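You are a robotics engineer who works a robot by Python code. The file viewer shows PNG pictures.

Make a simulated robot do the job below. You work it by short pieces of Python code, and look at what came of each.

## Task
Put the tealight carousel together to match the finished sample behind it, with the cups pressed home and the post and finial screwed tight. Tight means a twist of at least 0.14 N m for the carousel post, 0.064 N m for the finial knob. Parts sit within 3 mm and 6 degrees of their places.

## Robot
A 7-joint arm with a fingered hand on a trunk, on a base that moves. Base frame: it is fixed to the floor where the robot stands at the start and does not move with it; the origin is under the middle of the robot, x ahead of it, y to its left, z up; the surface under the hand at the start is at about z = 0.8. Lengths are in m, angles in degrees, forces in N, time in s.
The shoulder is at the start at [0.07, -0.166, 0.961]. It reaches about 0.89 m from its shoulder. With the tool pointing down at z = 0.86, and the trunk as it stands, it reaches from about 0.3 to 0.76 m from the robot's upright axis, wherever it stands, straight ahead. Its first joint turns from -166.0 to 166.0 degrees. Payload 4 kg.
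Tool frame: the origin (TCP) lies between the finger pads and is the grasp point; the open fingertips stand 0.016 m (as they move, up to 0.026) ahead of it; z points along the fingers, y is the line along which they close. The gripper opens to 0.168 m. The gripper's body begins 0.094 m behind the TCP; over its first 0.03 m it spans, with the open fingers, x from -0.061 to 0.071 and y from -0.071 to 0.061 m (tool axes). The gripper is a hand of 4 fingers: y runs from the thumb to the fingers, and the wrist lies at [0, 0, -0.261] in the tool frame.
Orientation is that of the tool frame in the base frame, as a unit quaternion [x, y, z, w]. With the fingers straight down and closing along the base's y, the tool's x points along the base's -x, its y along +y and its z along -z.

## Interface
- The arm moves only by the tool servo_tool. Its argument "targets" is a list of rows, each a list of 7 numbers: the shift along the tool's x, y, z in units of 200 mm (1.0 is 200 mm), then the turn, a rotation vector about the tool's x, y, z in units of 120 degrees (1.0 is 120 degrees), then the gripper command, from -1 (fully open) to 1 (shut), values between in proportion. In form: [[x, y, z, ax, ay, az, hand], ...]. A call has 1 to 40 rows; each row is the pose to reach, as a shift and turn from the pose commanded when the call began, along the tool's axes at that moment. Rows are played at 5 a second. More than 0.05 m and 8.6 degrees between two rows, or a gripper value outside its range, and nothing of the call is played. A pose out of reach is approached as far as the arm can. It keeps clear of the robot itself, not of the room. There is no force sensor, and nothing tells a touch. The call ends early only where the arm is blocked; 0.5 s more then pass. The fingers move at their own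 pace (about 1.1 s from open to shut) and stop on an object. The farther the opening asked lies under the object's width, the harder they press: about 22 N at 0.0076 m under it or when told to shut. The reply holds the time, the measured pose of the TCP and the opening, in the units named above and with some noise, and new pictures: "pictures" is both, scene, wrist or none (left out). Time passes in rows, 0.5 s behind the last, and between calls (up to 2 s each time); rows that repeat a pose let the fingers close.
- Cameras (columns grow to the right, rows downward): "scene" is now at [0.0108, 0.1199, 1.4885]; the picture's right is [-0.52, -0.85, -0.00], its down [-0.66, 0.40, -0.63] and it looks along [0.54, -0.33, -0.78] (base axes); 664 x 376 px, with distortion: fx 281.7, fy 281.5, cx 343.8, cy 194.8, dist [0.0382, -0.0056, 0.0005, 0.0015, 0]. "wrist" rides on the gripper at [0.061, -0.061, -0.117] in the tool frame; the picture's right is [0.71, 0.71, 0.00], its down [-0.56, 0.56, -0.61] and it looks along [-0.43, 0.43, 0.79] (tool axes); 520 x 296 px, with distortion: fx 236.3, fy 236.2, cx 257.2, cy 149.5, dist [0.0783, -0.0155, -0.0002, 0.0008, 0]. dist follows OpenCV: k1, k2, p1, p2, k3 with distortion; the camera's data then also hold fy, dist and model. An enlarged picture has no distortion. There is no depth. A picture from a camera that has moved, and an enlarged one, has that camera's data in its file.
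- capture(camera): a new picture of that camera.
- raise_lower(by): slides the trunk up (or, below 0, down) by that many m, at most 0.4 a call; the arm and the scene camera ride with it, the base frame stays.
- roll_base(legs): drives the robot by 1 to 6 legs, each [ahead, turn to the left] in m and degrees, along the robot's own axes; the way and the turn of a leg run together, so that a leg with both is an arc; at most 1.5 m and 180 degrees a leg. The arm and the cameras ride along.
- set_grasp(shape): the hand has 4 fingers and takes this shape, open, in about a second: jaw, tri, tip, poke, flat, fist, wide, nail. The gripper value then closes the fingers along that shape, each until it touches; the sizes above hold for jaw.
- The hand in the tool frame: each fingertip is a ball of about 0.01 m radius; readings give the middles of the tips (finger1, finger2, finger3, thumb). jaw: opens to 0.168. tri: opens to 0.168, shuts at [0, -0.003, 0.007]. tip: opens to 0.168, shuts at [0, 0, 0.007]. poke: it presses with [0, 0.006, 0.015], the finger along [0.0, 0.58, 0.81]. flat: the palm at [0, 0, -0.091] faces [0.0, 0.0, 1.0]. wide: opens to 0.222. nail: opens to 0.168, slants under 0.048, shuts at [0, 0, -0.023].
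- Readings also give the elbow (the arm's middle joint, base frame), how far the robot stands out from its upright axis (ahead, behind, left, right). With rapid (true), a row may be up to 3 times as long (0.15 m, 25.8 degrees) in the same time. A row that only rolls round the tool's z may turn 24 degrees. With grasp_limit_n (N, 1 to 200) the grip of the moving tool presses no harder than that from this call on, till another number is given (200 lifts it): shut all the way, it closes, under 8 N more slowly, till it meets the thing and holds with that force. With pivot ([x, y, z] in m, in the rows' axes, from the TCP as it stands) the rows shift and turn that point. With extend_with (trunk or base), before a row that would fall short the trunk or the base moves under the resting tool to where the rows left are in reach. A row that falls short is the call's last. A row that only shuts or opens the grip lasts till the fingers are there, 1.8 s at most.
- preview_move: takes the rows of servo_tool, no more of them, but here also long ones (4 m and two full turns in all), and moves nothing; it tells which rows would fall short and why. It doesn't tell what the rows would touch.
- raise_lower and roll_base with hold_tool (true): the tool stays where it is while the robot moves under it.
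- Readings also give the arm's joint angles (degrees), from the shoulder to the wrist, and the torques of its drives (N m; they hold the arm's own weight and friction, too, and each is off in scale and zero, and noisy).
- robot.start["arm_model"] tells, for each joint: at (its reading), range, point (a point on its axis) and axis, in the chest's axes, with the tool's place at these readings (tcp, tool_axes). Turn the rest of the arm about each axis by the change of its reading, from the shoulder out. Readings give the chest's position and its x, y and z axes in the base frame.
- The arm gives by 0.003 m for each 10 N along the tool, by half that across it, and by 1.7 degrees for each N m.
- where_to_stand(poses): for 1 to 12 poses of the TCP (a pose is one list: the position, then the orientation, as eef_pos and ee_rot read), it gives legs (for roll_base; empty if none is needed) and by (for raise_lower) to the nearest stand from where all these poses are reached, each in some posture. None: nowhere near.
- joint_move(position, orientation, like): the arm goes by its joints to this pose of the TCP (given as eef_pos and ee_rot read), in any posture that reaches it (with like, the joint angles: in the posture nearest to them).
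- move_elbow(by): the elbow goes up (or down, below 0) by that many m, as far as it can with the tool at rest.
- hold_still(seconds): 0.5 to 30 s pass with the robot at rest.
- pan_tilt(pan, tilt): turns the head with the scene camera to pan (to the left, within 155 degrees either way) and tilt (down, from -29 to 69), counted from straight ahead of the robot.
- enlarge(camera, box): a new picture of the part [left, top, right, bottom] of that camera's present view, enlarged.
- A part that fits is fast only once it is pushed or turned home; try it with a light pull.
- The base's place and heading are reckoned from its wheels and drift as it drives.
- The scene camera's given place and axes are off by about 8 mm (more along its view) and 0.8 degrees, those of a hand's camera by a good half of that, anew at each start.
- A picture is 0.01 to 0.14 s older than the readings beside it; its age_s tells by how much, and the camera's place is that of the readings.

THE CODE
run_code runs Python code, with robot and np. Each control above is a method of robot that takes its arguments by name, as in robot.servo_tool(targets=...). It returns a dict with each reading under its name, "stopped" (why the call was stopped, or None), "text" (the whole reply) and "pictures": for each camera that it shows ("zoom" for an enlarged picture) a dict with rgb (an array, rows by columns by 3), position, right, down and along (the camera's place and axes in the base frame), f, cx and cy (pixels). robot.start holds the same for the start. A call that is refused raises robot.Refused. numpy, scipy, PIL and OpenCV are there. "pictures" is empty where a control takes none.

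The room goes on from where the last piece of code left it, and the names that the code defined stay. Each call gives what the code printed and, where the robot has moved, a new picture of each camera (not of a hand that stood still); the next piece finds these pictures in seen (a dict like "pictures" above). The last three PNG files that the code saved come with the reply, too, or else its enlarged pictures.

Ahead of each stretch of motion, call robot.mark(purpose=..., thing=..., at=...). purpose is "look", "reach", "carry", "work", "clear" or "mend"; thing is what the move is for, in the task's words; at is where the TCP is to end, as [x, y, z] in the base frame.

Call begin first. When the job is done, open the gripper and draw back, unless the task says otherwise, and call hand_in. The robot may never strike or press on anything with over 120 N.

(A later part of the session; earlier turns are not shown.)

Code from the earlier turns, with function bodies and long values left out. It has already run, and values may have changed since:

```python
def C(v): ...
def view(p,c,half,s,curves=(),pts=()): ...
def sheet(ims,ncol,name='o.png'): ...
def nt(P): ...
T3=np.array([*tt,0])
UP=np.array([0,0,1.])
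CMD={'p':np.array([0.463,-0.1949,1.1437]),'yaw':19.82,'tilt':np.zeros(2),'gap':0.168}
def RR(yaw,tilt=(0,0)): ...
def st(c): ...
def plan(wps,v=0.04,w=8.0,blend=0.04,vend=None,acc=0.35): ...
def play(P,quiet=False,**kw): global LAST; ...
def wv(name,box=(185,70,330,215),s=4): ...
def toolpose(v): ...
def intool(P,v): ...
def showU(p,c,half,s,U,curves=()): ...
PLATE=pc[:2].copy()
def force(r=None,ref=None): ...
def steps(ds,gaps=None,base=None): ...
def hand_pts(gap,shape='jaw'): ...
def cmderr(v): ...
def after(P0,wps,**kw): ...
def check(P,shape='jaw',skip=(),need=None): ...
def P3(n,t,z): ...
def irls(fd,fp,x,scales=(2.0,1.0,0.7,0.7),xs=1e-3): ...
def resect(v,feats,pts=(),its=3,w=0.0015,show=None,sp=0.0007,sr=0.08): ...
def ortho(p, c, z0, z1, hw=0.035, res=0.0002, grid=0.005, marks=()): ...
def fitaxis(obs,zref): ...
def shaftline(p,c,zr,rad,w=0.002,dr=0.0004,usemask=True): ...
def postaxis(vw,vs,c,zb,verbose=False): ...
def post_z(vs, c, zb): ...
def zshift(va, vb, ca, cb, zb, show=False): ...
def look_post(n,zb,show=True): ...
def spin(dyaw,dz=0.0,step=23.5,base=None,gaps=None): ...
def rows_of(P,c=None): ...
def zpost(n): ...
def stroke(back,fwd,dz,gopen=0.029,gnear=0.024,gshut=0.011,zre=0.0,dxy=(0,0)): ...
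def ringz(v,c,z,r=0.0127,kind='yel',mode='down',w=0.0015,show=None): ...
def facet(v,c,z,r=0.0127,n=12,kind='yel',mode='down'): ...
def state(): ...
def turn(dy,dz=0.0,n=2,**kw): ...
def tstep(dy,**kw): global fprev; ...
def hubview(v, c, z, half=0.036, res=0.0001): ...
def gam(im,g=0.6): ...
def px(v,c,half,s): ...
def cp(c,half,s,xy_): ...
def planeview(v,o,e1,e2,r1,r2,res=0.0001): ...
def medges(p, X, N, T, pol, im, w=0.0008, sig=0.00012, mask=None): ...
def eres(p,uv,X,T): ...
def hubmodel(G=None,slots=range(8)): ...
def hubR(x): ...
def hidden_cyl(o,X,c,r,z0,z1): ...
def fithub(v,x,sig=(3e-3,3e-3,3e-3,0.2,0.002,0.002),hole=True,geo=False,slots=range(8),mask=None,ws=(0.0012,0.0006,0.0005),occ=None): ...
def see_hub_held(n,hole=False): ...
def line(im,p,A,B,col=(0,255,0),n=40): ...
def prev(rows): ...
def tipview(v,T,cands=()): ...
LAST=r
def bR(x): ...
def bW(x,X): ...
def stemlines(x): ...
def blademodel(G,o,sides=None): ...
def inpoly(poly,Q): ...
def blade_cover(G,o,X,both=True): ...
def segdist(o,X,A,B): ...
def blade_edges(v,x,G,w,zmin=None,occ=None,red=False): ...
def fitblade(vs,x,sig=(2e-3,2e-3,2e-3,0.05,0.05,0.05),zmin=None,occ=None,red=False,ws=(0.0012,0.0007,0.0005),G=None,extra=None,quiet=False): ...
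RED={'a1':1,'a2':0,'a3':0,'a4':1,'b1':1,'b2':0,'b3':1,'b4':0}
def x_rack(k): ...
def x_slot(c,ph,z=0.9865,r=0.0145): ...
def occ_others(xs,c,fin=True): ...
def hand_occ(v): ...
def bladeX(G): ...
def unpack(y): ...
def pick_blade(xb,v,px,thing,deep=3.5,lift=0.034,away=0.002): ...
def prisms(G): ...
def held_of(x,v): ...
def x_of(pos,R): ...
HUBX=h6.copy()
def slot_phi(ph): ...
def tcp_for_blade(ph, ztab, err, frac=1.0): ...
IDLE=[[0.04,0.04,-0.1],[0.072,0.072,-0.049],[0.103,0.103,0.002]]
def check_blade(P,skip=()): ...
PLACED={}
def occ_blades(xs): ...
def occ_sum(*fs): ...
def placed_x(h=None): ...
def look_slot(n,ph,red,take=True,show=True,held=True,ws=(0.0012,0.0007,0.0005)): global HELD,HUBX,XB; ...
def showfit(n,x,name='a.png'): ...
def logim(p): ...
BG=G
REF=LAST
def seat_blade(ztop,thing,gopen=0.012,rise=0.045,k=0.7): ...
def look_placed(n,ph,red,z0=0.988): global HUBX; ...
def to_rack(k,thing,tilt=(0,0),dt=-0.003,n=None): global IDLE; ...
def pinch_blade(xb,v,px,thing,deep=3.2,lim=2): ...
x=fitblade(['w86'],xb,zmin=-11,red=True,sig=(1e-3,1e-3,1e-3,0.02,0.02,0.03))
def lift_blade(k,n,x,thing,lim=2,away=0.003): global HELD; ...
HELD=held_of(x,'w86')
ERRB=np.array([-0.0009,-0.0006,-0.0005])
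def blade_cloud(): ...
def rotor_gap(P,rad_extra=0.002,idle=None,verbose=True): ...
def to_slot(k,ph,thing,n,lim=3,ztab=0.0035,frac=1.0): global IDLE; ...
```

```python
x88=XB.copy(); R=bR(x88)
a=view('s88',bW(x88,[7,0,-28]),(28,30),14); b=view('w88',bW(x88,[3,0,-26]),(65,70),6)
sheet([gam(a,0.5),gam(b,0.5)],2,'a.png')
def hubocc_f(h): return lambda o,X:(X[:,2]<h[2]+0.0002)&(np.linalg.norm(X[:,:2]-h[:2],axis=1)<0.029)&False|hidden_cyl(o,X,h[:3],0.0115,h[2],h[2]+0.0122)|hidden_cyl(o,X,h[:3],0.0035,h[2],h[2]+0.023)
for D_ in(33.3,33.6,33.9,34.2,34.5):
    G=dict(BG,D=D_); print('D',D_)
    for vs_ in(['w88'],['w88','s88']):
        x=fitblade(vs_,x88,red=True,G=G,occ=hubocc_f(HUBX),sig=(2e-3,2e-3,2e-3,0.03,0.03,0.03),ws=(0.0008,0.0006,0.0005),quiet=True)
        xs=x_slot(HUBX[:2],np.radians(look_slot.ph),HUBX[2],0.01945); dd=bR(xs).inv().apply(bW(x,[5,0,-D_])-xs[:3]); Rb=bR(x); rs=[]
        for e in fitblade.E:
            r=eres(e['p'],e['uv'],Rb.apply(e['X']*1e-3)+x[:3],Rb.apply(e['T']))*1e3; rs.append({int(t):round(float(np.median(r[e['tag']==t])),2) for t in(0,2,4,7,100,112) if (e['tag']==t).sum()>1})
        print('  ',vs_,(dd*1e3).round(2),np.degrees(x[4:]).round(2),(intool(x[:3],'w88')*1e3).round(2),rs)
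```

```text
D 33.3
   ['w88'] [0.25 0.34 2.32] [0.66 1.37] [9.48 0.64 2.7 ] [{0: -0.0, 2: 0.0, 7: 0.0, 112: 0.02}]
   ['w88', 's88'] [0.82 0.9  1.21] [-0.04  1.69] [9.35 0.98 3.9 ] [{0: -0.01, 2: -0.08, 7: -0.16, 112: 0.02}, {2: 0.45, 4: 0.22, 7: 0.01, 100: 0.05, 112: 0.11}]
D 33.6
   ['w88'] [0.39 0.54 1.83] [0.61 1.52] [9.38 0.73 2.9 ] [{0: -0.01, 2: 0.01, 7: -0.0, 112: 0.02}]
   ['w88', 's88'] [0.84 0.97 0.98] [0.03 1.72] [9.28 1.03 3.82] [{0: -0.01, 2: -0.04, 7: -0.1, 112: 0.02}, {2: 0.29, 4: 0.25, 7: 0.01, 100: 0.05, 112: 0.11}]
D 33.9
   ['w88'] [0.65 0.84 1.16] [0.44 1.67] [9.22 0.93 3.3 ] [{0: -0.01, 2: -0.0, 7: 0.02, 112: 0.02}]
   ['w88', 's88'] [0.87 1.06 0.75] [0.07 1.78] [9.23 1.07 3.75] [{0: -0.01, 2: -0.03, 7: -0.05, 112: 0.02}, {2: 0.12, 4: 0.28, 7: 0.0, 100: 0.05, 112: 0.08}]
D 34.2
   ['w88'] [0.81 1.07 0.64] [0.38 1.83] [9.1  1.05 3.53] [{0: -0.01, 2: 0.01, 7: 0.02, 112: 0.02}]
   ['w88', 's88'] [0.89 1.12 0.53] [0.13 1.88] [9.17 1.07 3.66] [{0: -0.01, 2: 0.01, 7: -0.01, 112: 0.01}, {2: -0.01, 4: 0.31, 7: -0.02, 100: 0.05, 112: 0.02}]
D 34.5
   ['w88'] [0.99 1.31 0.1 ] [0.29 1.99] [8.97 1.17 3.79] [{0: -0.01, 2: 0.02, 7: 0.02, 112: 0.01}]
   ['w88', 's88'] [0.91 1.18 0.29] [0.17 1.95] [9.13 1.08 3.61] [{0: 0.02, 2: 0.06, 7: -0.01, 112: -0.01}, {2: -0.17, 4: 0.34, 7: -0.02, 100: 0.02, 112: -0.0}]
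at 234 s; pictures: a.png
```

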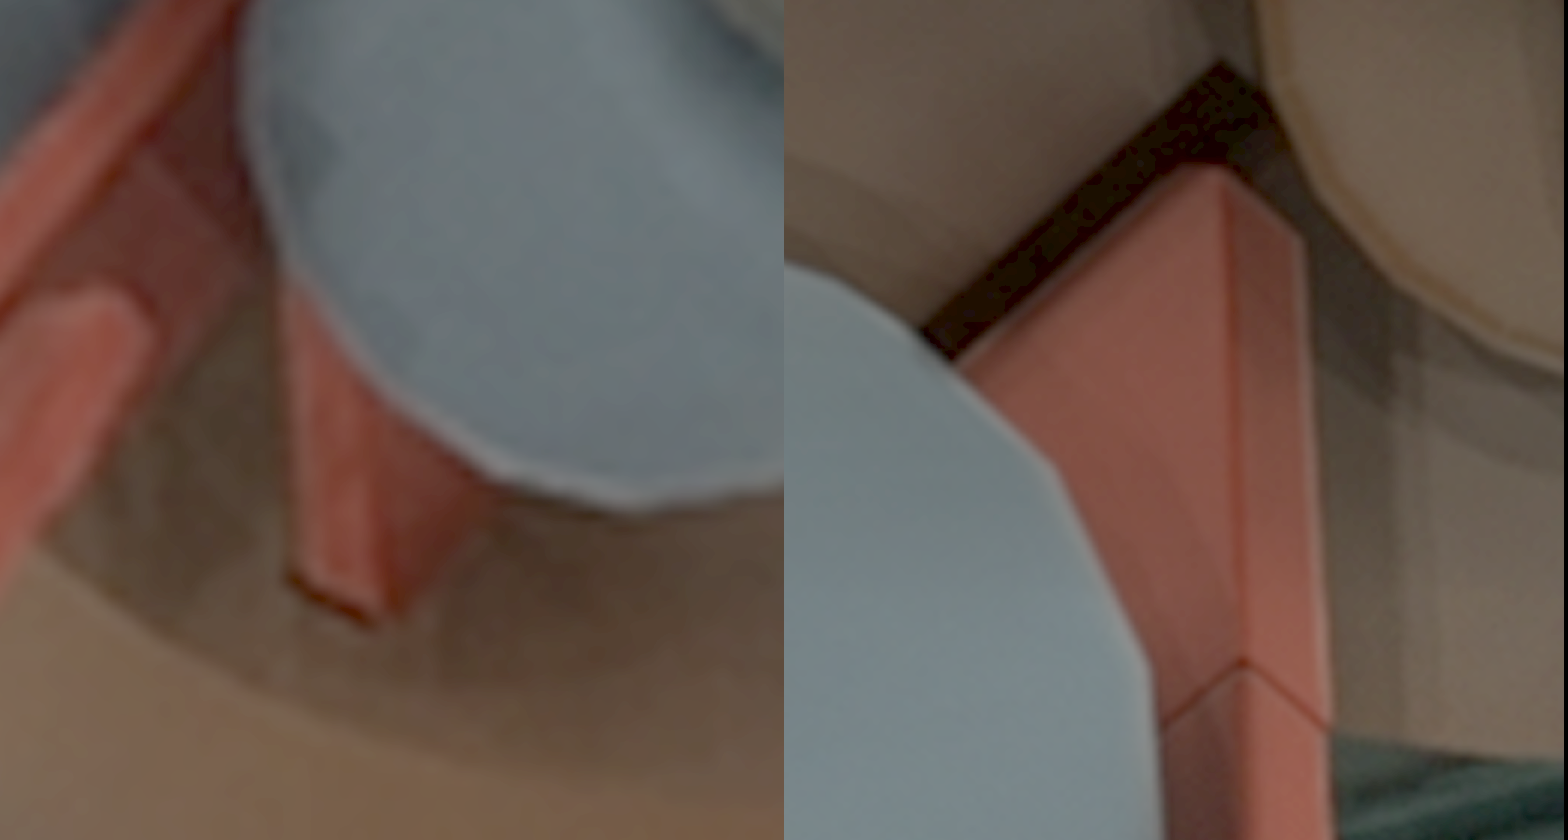

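```python
BG['D']=34.2
d=look_slot(88,-222,True,take=False,show=False)
def nudge(n,ph,k,thing,gain=0.8,zto=0.001):
    d=look_slot.d; m=np.array([d[0]*gain,d[1]*gain,d[2]+zto])
    P=steps([m*[0.6,0.6,1 if m[2]>0 else 0.5],m])
    robot.mark(purpose='carry',thing=thing,at=[float(x) for x in P[-1][:3]])
    play(P); d=look_slot(n,ph,RED[k],show=False); showfit(n,XB); return d
d=nudge(89,-222,'b3','red blade')
```

```text
hub [0.5259 0.0404 0.9754] ang 2.53 tilt [0.07 0.01] inl 156 of 158 slotpts 105 rms mm 0.019
resect s88 [ 0.1  -0.31 -0.57] [-0.  0.  0.] inl 255 of 293 [87, 49, 53, 56, 48]
hub [0.5259 0.0404 0.9754] ang 2.54 tilt [-0.02 -0.04] inl 41 of 44 slotpts 19 rms mm 0.03
blade [0.5145 0.0509 1.0102] yaw,pitch,roll [137.58   0.37   1.82] n [57] inl 56 med 0.24 sd mm [0.15 0.08 0.26]
blade [0.5146 0.0508 1.0101] yaw,pitch,roll [137.48   0.13   1.87] n [56, 70] inl 122 med 0.24 sd mm [0.06 0.04 0.08]
wrist tab off slot: radial 0.81 left 1.07 up 0.65 yaw 0.06 pitch 0.37 roll 1.82
both tab off slot: radial 0.89 left 1.12 up 0.54 yaw -0.04 pitch 0.13 roll 1.87
slot -222.47 in tool [9.17 1.07 3.66] cmderr [-1.1  0.3 -1.9]
t 234.3 rows 2 cmd [0.511  0.0578 1.0163] -222.9 err mm [-0.8 -0.2 -1.4] deg [ 0.04  0.1  -0.16] gap 0.0 stopped None
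  q [44.6, -47.3, -13.3, 127.6, -0.1, 68.4, 155.8] tau [-0.11, 0.26, -4.28, -9.69, -0.13, 0.12, -0.03] chest z 1.0974
  tips [[0.1142, -0.0001, -0.0037], [-0.0002, 0.0103, 0.0064], [-0.1112, 0.0003, -0.0035], [-0.0001, -0.0085, 0.0075]]
hub [0.5262 0.0409 0.9757] ang 2.52 tilt [ 0.06 -0.01] inl 153 of 153 slotpts 105 rms mm 0.021
resect s89 [ 0.05 -0.34 -0.56] [-0.  0.  0.] inl 257 of 291 [87, 49, 51, 55, 49]
hub [0.5259 0.0404 0.9754] ang 2.51 tilt [-0.02 -0.04] inl 50 of 50 slotpts 24 rms mm 0.044
blade [0.5157 0.0505 1.0117] yaw,pitch,roll [137.16   0.51   1.5 ] n [56] inl 56 med 0.18 sd mm [0.16 0.08 0.27]
blade [0.5155 0.0504 1.011 ] yaw,pitch,roll [137.01   0.1    1.59] n [58, 73] inl 127 med 0.38 sd mm [0.06 0.04 0.09]
wrist tab off slot: radial -0.38 left 0.26 up 2.08 yaw -0.36 pitch 0.51 roll 1.50
both tab off slot: radial -0.03 left 0.57 up 1.48 yaw -0.51 pitch 0.10 roll 1.59
slot -222.48 in tool [9.23 1.04 3.72] cmderr [-1.3 -0.2 -1.4]
at 234 s; pictures: scene, wrist, a.png, b.png
```

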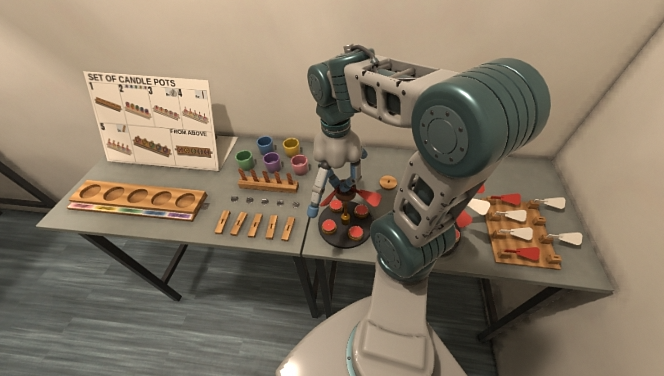

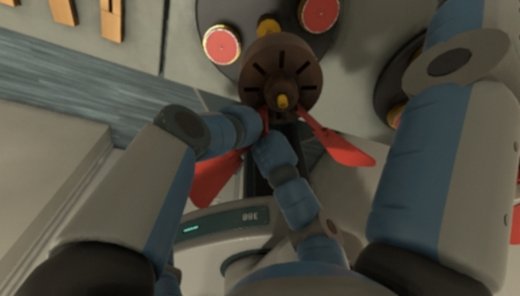

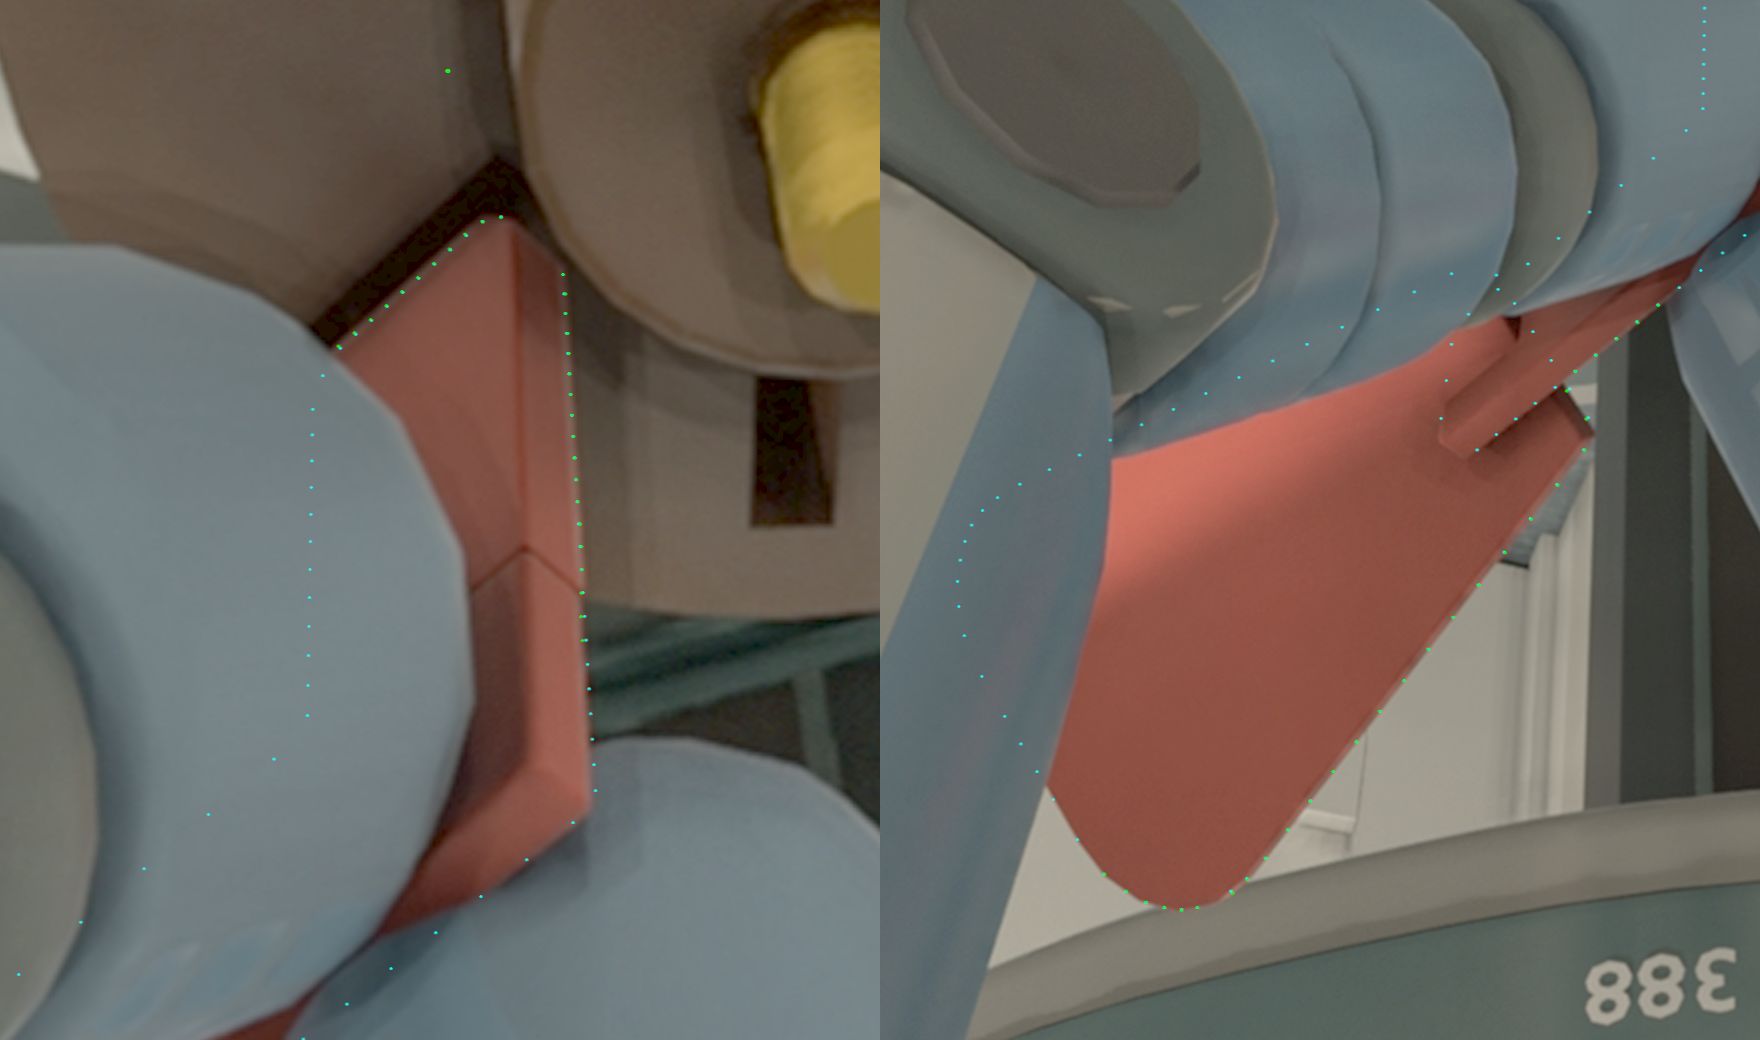

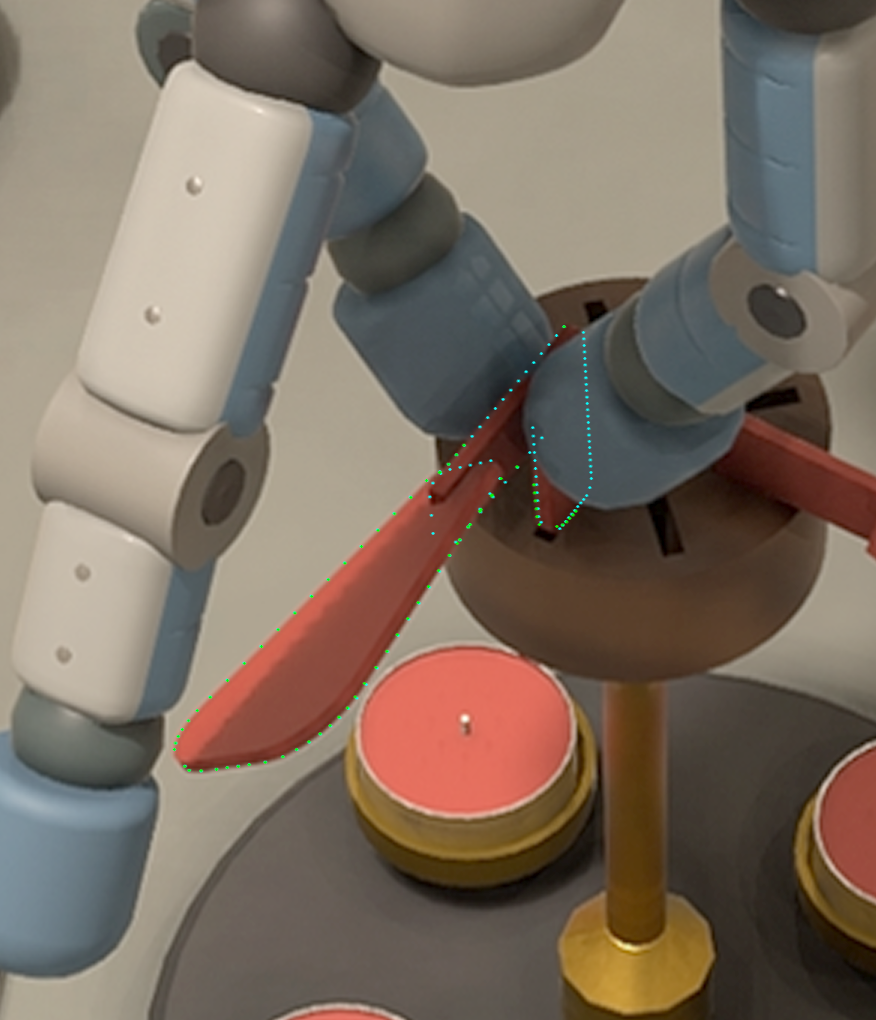

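```python
def enter(n,ph,k,thing,gain=0.85,depth=0.004):
    global REF
    REF=LAST; d=look_slot.d; dd=np.array([d[0],d[1],0])*gain; up=-d[2]
    zs=[0,max(0,up-0.001),up+0.001,up+depth] if np.linalg.norm(dd)>0.0003 else [max(0,up-0.001),up+0.001,up+depth]
    P=steps([dd-UP*z for z in zs])
    robot.mark(purpose='carry',thing=thing,at=[float(x) for x in P[-1][:3]])
    play(P); print('force',force(ref=REF))
    d=look_slot(n,ph,RED[k],show=False); showfit(n,XB); return d
d=enter(90,-222,'b3','red blade')
```

```text
t 235.5 rows 4 cmd [0.5113 0.0581 1.0108] -222.9 err mm [-0.6  0.3 -2.6] deg [-0.18  0.18 -0.27] gap 0.0 stopped None
  q [44.5, -47.3, -12.7, 128.6, -0.1, 67.0, 155.7] tau [-0.21, 0.04, -4.42, -9.09, -0.07, -0.02, 0.03] chest z 1.0974
  tips [[0.1142, -0.0001, -0.0037], [-0.0002, 0.0103, 0.0064], [-0.1112, 0.0003, -0.0035], [-0.0001, -0.0085, 0.0075]]
force [ 0.7 -0.2  0.6]
hub [0.5263 0.0414 0.9754] ang 2.53 tilt [0.05 0.17] inl 150 of 151 slotpts 96 rms mm 0.024
resect s90 [ 0.09 -0.27 -0.6 ] [0. 0. 0.] inl 251 of 286 [84, 47, 52, 55, 48]
hub [0.5259 0.0404 0.9754] ang 2.49 tilt [-0.04 -0.03] inl 38 of 40 slotpts 12 rms mm 0.035
blade [0.5154 0.0507 1.0042] yaw,pitch,roll [137.3    0.48   1.88] n [43] inl 43 med 0.21 sd mm [0.51 0.08 0.67]
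blade [0.5156 0.0505 1.0042] yaw,pitch,roll [137.2    0.31   1.43] n [44, 60] inl 100 med 0.28 sd mm [0.07 0.04 0.1 ]
wrist tab off slot: radial -0.05 left 0.63 up -5.42 yaw -0.22 pitch 0.48 roll 1.88
both tab off slot: radial -0.19 left 0.29 up -5.34 yaw -0.33 pitch 0.31 roll 1.43
slot -222.47 in tool [9.16 1.02 3.59] cmderr [-1.5 -0.5 -2.8]
at 236 s; pictures: scene, wrist, a.png, b.png
```

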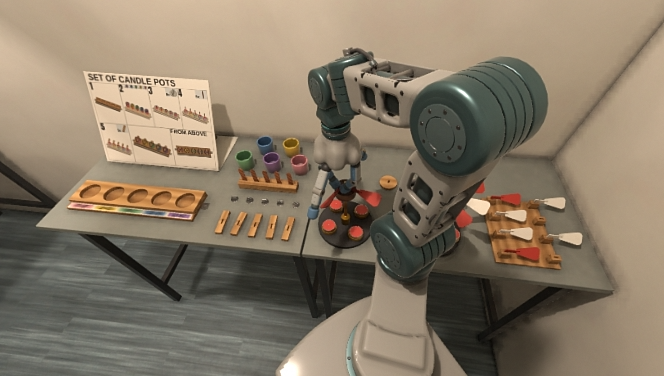

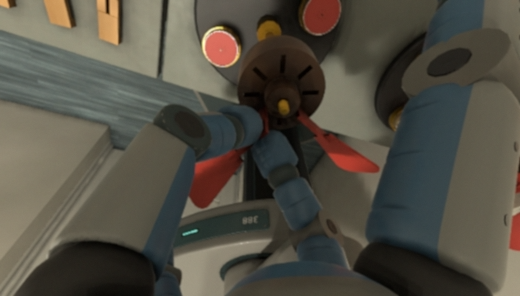

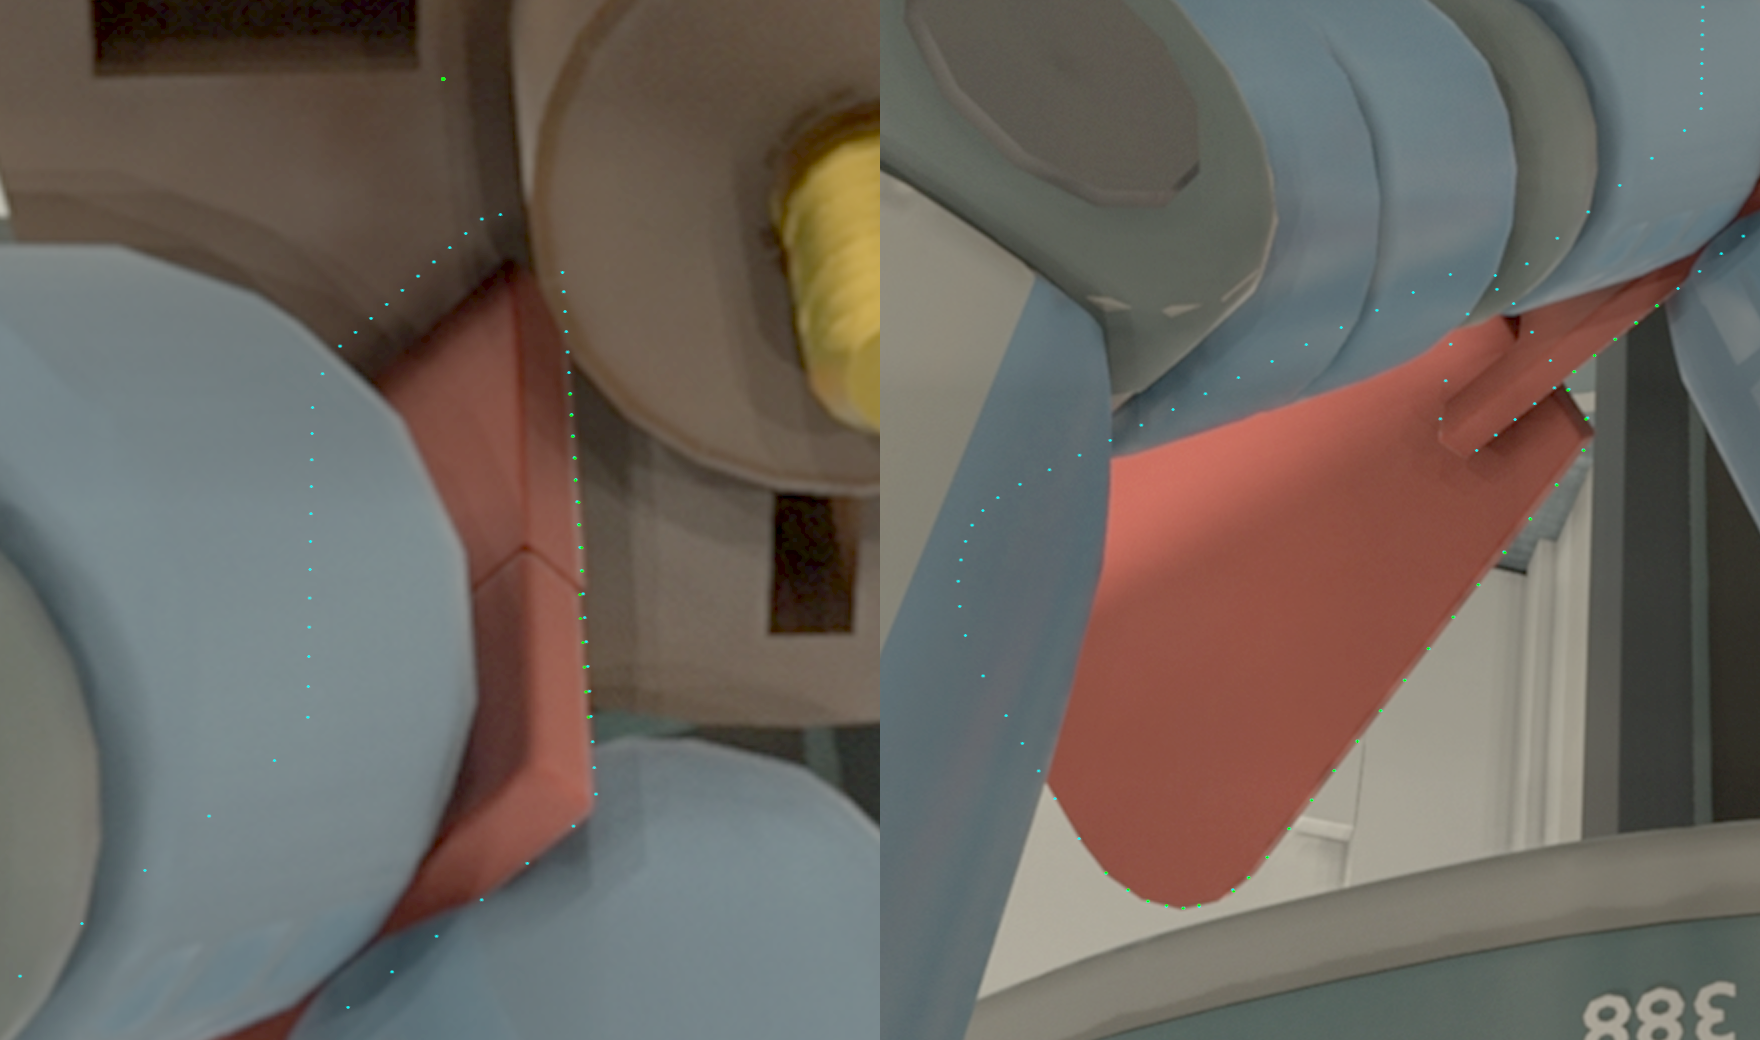

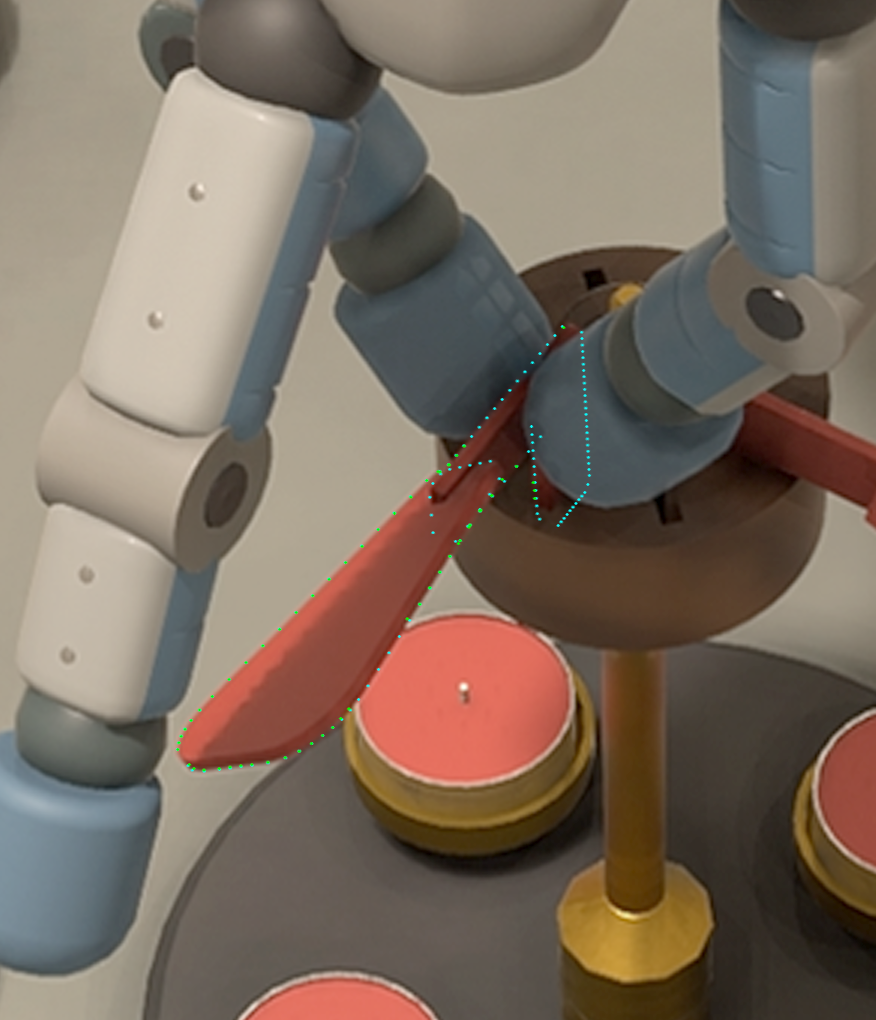

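```python
def lower_release(ztop,thing,gopen=0.008,k=0.7):
    dd=np.array([*look_slot.d[:2],0])*k; drop=XB[2]-ztop
    P=steps([dd-UP*z for z in(0.3*drop,0.7*drop,drop,drop)],[0,0,0,gopen])
    robot.mark(purpose='carry',thing=thing,at=[float(x) for x in P[-1][:3]])
    play(P)
lower_release(0.9938,'red blade')
xp=look_placed(91,-222,True,z0=0.99); showfit(91,xp)
```

```text
t 237.4 rows 4 cmd [0.5113 0.0584 1.0004] -222.9 err mm [-1.6 -1.4  0.4] deg [ 0.04  0.1  -0.16] gap 0.0073 stopped None
  q [44.5, -47.2, -12.1, 129.8, -0.1, 65.0, 155.7] tau [-0.1, 0.18, -4.28, -9.27, -0.04, 0.06, 0.0] chest z 1.0974
  tips [[0.1226, -0.0005, -0.012], [0.0004, 0.0135, 0.0071], [-0.1226, -0.0003, -0.0121], [0.0003, -0.0141, 0.0071]]
resect s91 [ 0.21 -0.23 -0.63] [-0.    0.01  0.  ] inl 237 of 273 [79, 39, 52, 54, 49]
hub [0.5256 0.0404 0.9762] ang 2.54 tilt [0.17 0.09] inl 132 of 132 slotpts 88 rms mm 0.018
hub [0.5259 0.0404 0.9754] ang 2.58 tilt [-0.09  0.03] inl 44 of 47 slotpts 21 rms mm 0.031
blade [0.5151 0.0513 0.9926] yaw,pitch,roll [-222.6     2.38    1.84] n [56, 69] inl 117 med 0.23 sd mm [0.05 0.03 0.07]
stem top over hub top mm 17.26 r 15.33 yaw off -0.14
at 237 s; pictures: scene, wrist, a.png, b.png
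```

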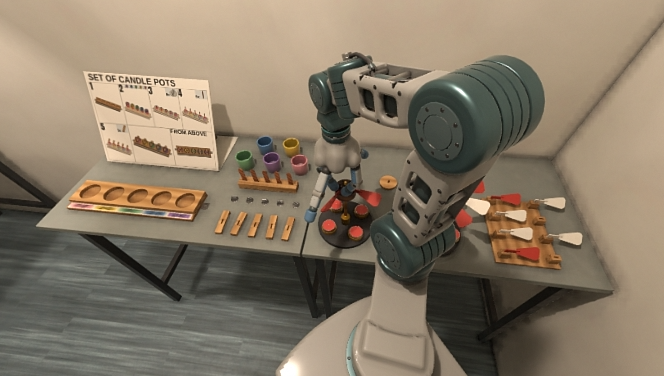

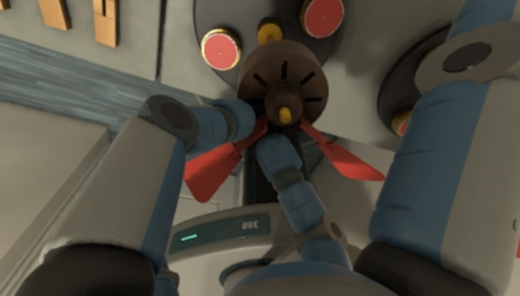

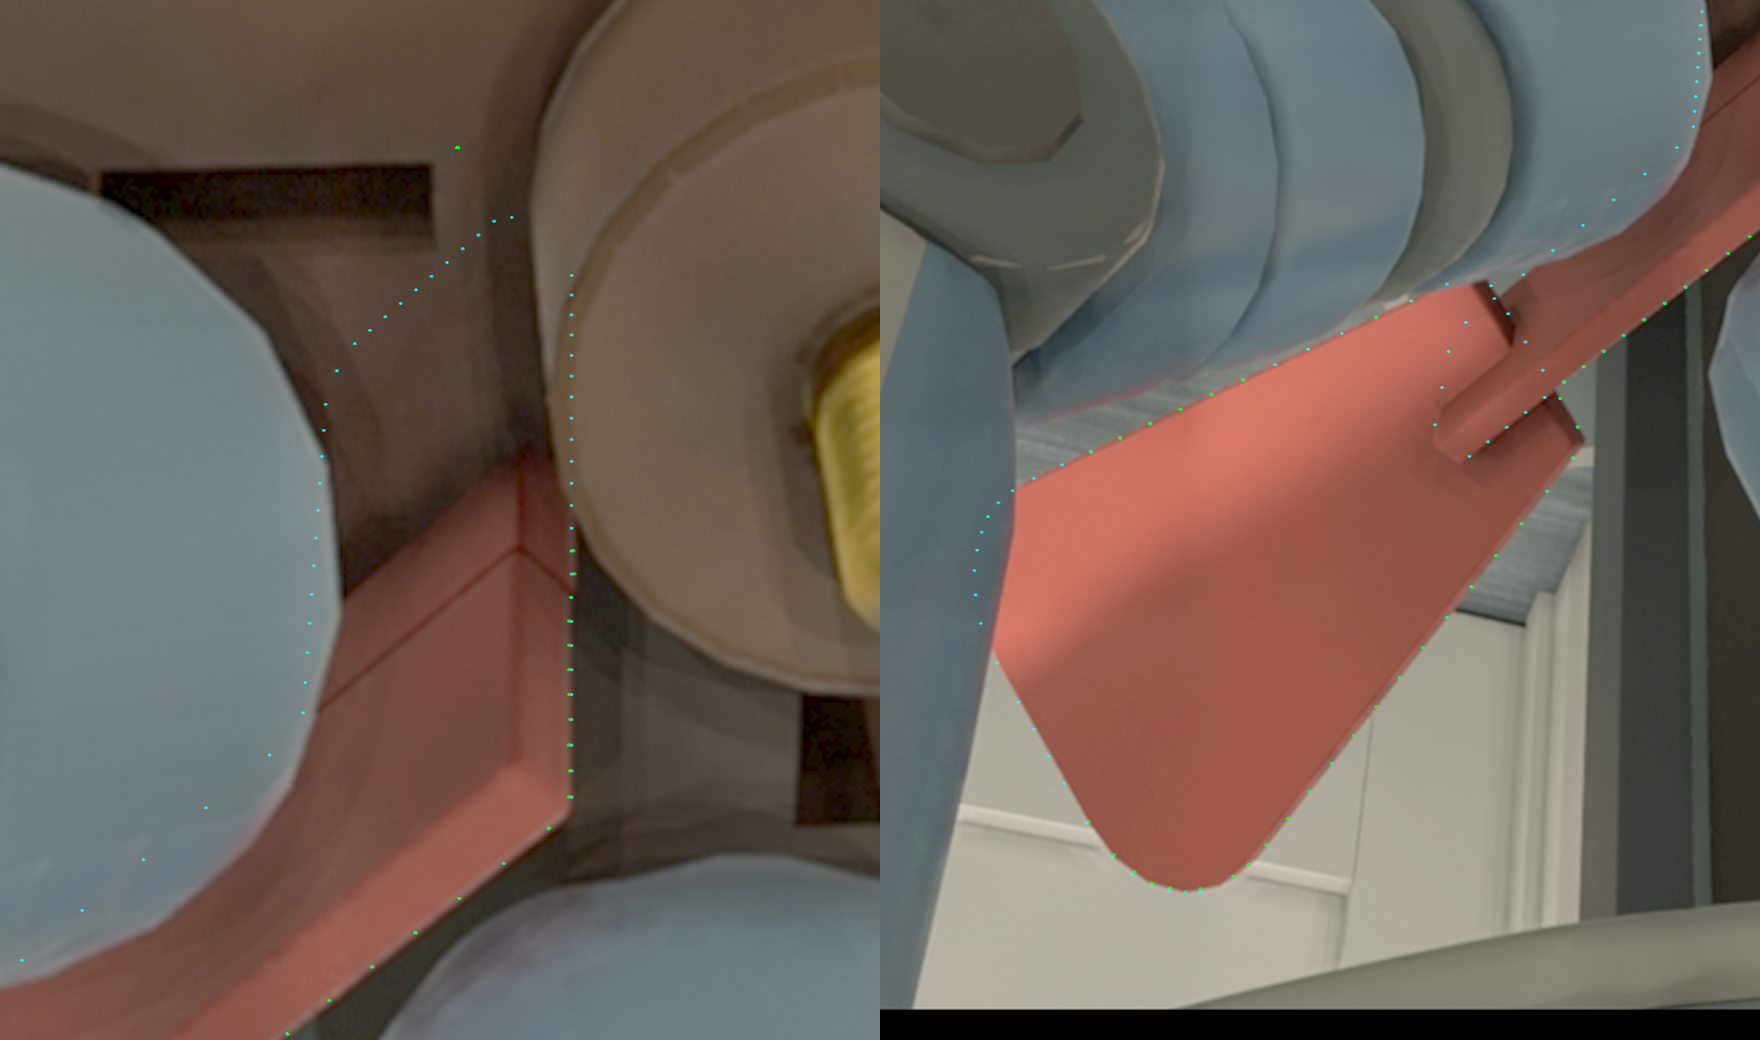

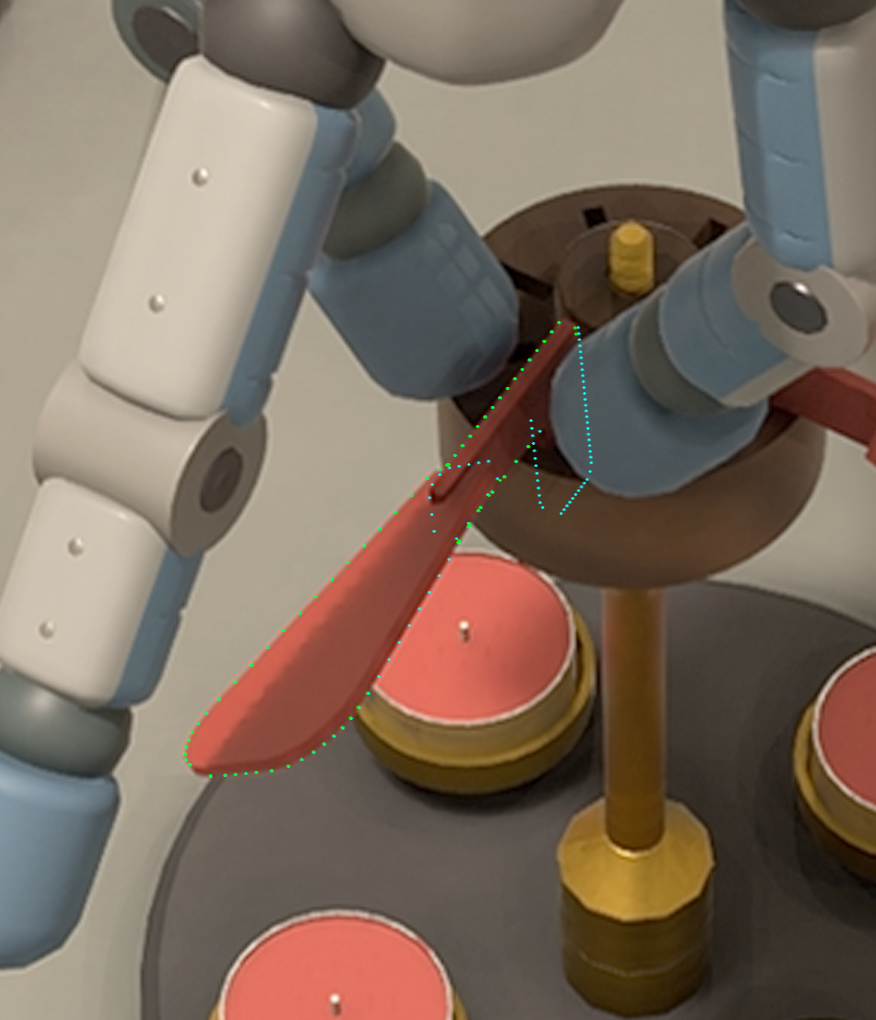

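```python
print('in tool',(intool(xp[:3],'w91')*1e3).round(2),'cmderr',cmderr('w91'))
def press_blade(xp,v,px,thing,over=0.001,hg=0.0063,gy=0.0005):
    R=RR(CMD['yaw'],CMD['tilt']); e=cmderr(v); top=bW(xp,[px,0,0]); off=R.apply([0,gy,0.0068])
    g0=top+UP*(hg+0.0003)-off-e; g1=g0.copy(); g1[2]=HUBX[2]+0.0121-0.0003+hg-over-off[2]-e[2]
    s=st(CMD); d0=g0-s[:3]; d1=g1-s[:3]; print('up',(d0*1e3).round(1),'down',(d1*1e3).round(1))
    P=steps([d0,d0,d0*0.6+d1*0.4,d0*0.2+d1*0.8,d1],[s[6],0,0,0,0])
    robot.mark(purpose='work',thing=thing+' (press home)',at=[float(x) for x in g1])
    play(P,grasp_limit_n=2); print('force',force(ref=REF))
press_blade(xp,'w91',8,'red blade')
xp2=look_placed(92,-222,True,z0=0.988); showfit(92,xp2); print('in tool',(intool(xp2[:3],'w92')*1e3).round(2))
```

```text
in tool [8.29 0.7  6.38] cmderr [-0.0015 -0.0008 -0.0012]
up [ 0.1 -0.4  6.5] down [ 0.1 -0.4  0.1]
t 239.0 rows 5 cmd [0.5114 0.058  1.0005] -222.9 err mm [-1.4 -0.5 -0.9] deg [ 0.04  0.1  -0.16] gap 0.0 stopped None
  q [44.3, -46.9, -12.2, 129.7, -0.1, 65.2, 155.6] tau [-0.31, 0.14, -3.81, -8.29, -0.1, -0.04, 0.04] chest z 1.0974
  tips [[0.1203, -0.0002, -0.0083], [0.0001, 0.0052, 0.0059], [-0.12, 0.0009, -0.0093], [-0.0001, -0.0042, 0.0062]]
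force [ 0.8 -0.3  3.3]
resect s92 [ 0.25 -0.24 -0.76] [-0.    0.01 -0.  ] inl 233 of 268 [77, 36, 52, 55, 48]
hub [0.5258 0.0408 0.9753] ang 1.88 tilt [-0.7  -0.74] inl 146 of 146 slotpts 95 rms mm 0.018
hub [0.5256 0.0407 0.9754] ang 1.83 tilt [-0.45 -0.79] inl 40 of 41 slotpts 12 rms mm 0.057
blade [0.5154 0.0512 0.9868] yaw,pitch,roll [-221.54    1.14    1.19] n [28, 51] inl 77 med 0.18 sd mm [0.08 0.06 0.16]
stem top over hub top mm 11.4 r 14.61 yaw off 1.58
in tool [ 8.71  0.63 13.08]
at 239 s; pictures: scene, wrist, a.png, b.png
```

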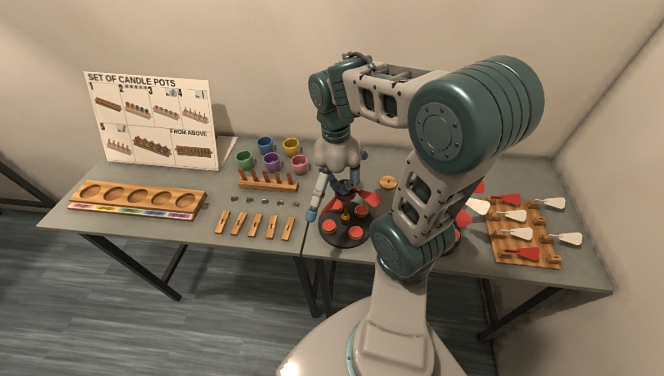

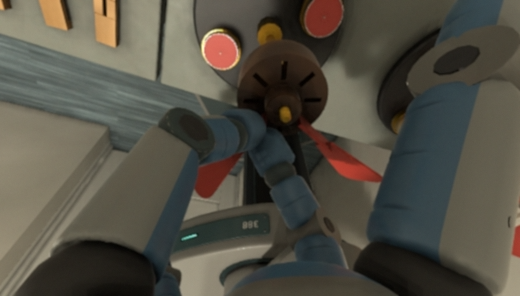

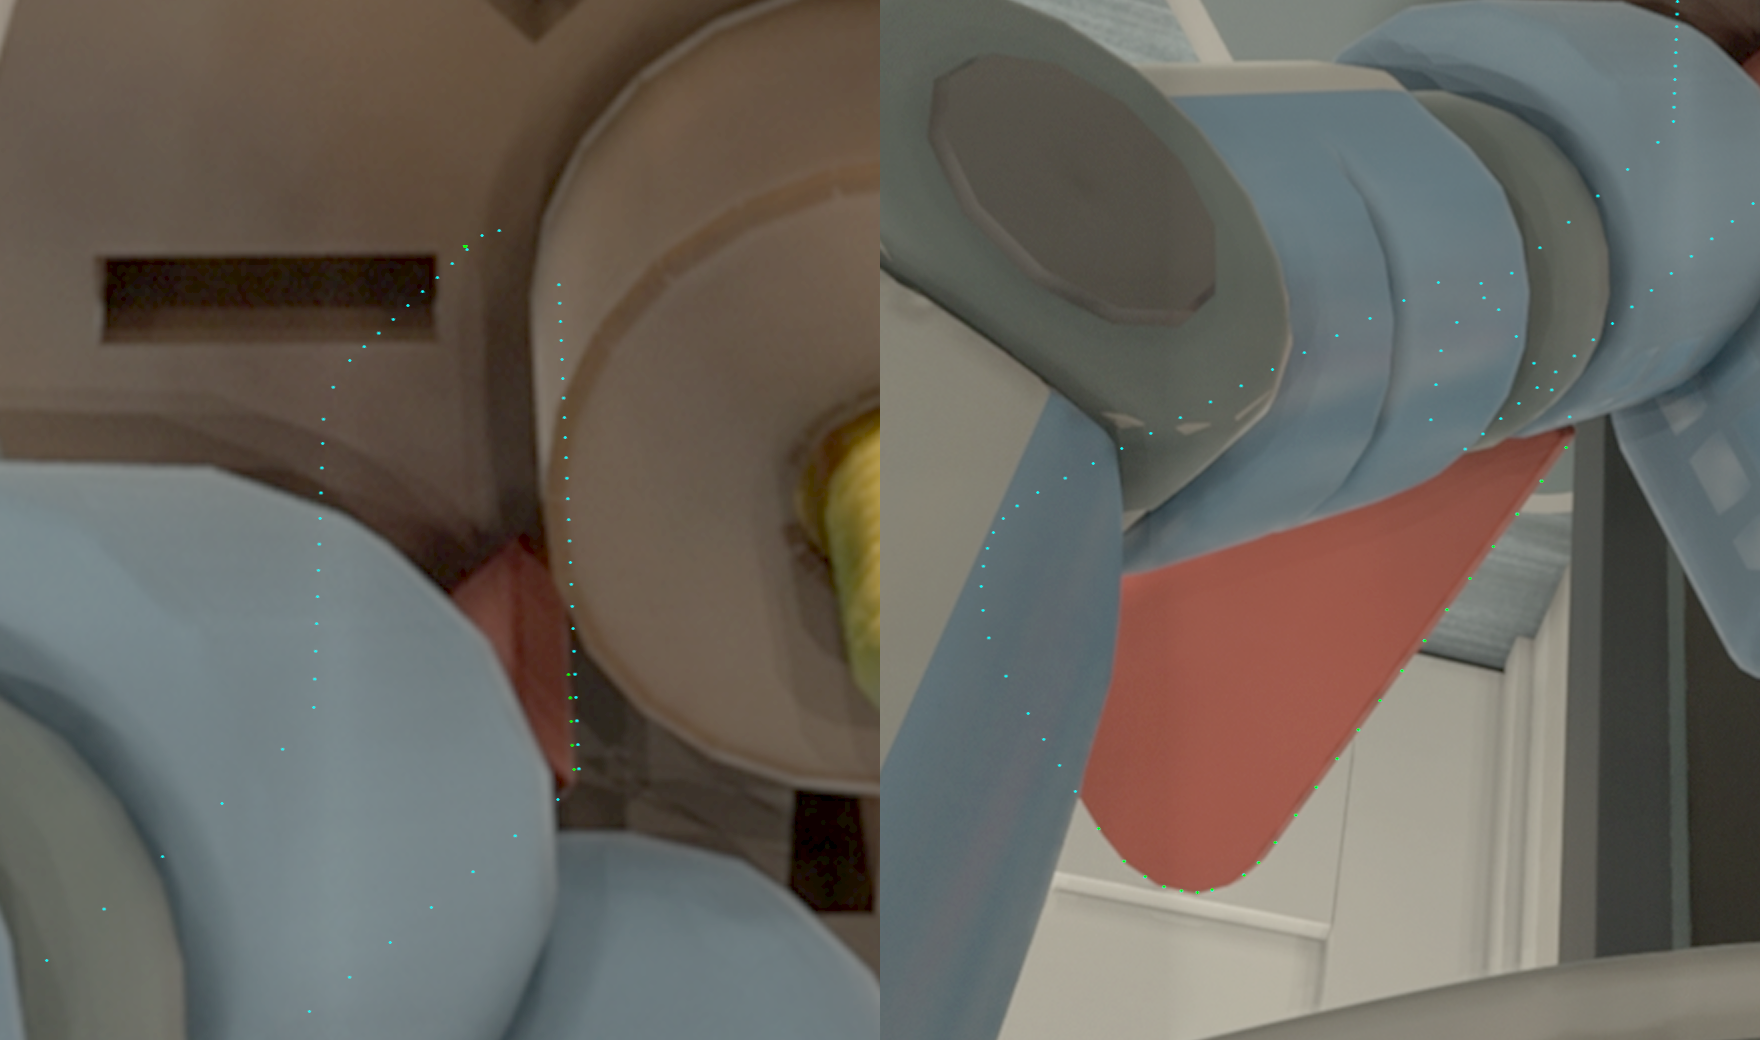

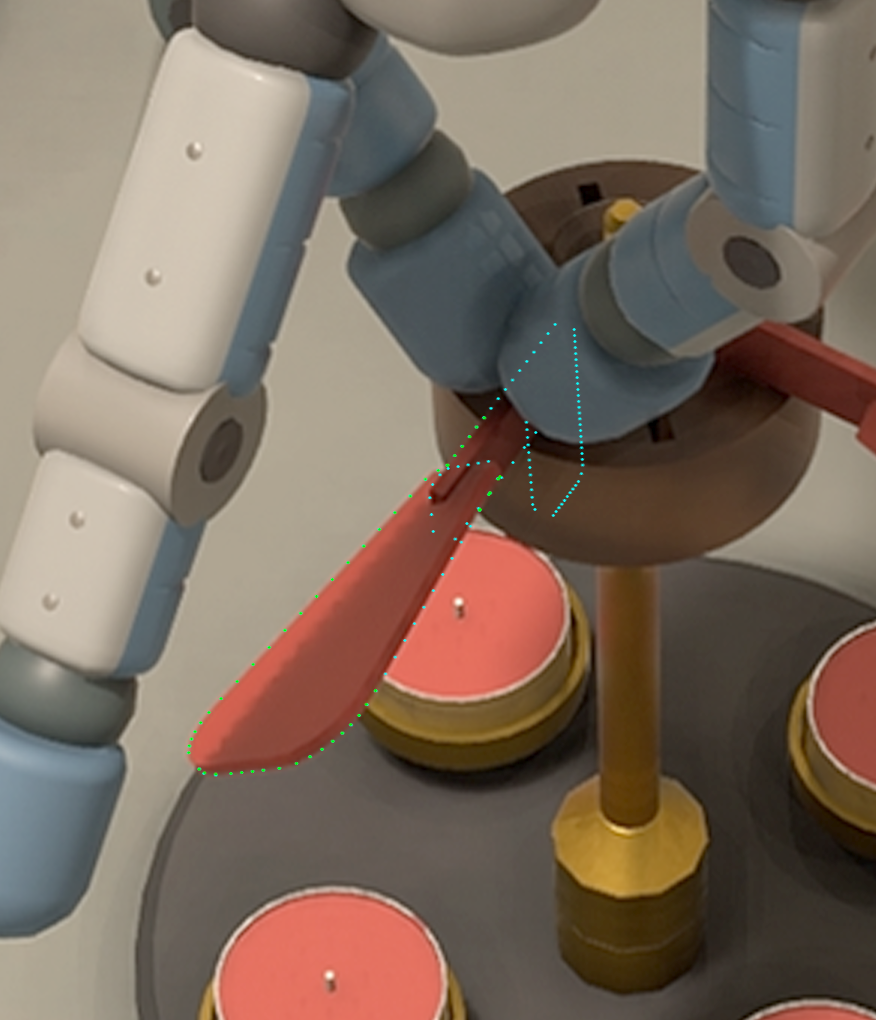

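```python
def leave(thing,gopen=0.008,dz0=0.001,rise=0.04):
    P=after(steps([dz0],[gopen]),[dict(d=[0,0,0.012],blend=0.005),dict(d=[0,0,rise-0.012],gap=0.022)],v=0.025)
    P[:,6]=np.where(P[:,2]-CMD['p'][2]>0.012,0.022,gopen)
    robot.mark(purpose='clear',thing=thing,at=[float(x) for x in P[-1][:3]])
    play(P)
leave('red blade')
xp=look_placed(93,-222,True); showfit(93,xp)
PLACED[-221.5]=('b3',0.001)
```

```text
t 241.1 rows 5 cmd [0.5114 0.058  1.0415] -222.9 err mm [ 0.1 -0.5 -0.4] deg [ 0.04  0.1  -0.16] gap 0.021 stopped None
  q [43.6, -45.8, -15.0, 124.0, -0.1, 73.8, 155.1] tau [-0.31, -0.02, -4.39, -9.29, -0.03, 0.15, 0.06] chest z 1.0973
  tips [[0.1238, 0.0003, -0.0121], [0.0002, 0.0199, 0.0075], [-0.1242, 0.0, -0.0127], [0.0009, -0.0194, 0.0074]]
resect s93 [ 0.28 -0.28 -0.8 ] [-0.    0.01 -0.  ] inl 236 of 267 [74, 36, 52, 56, 49]
hub [0.5257 0.0411 0.976 ] ang 1.99 tilt [0.13 0.04] inl 167 of 167 slotpts 100 rms mm 0.016
hub [0.5258 0.0403 0.9754] ang 2.0 tilt [ 0.01 -0.02] inl 94 of 96 slotpts 64 rms mm 0.028
blade [0.5153 0.0509 0.9876] yaw,pitch,roll [-221.7     1.64    1.06] n [41, 73] inl 111 med 0.27 sd mm [0.04 0.04 0.08]
stem top over hub top mm 12.29 r 14.89 yaw off 1.31
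at 241 s; pictures: scene, wrist, a.png, b.png
```

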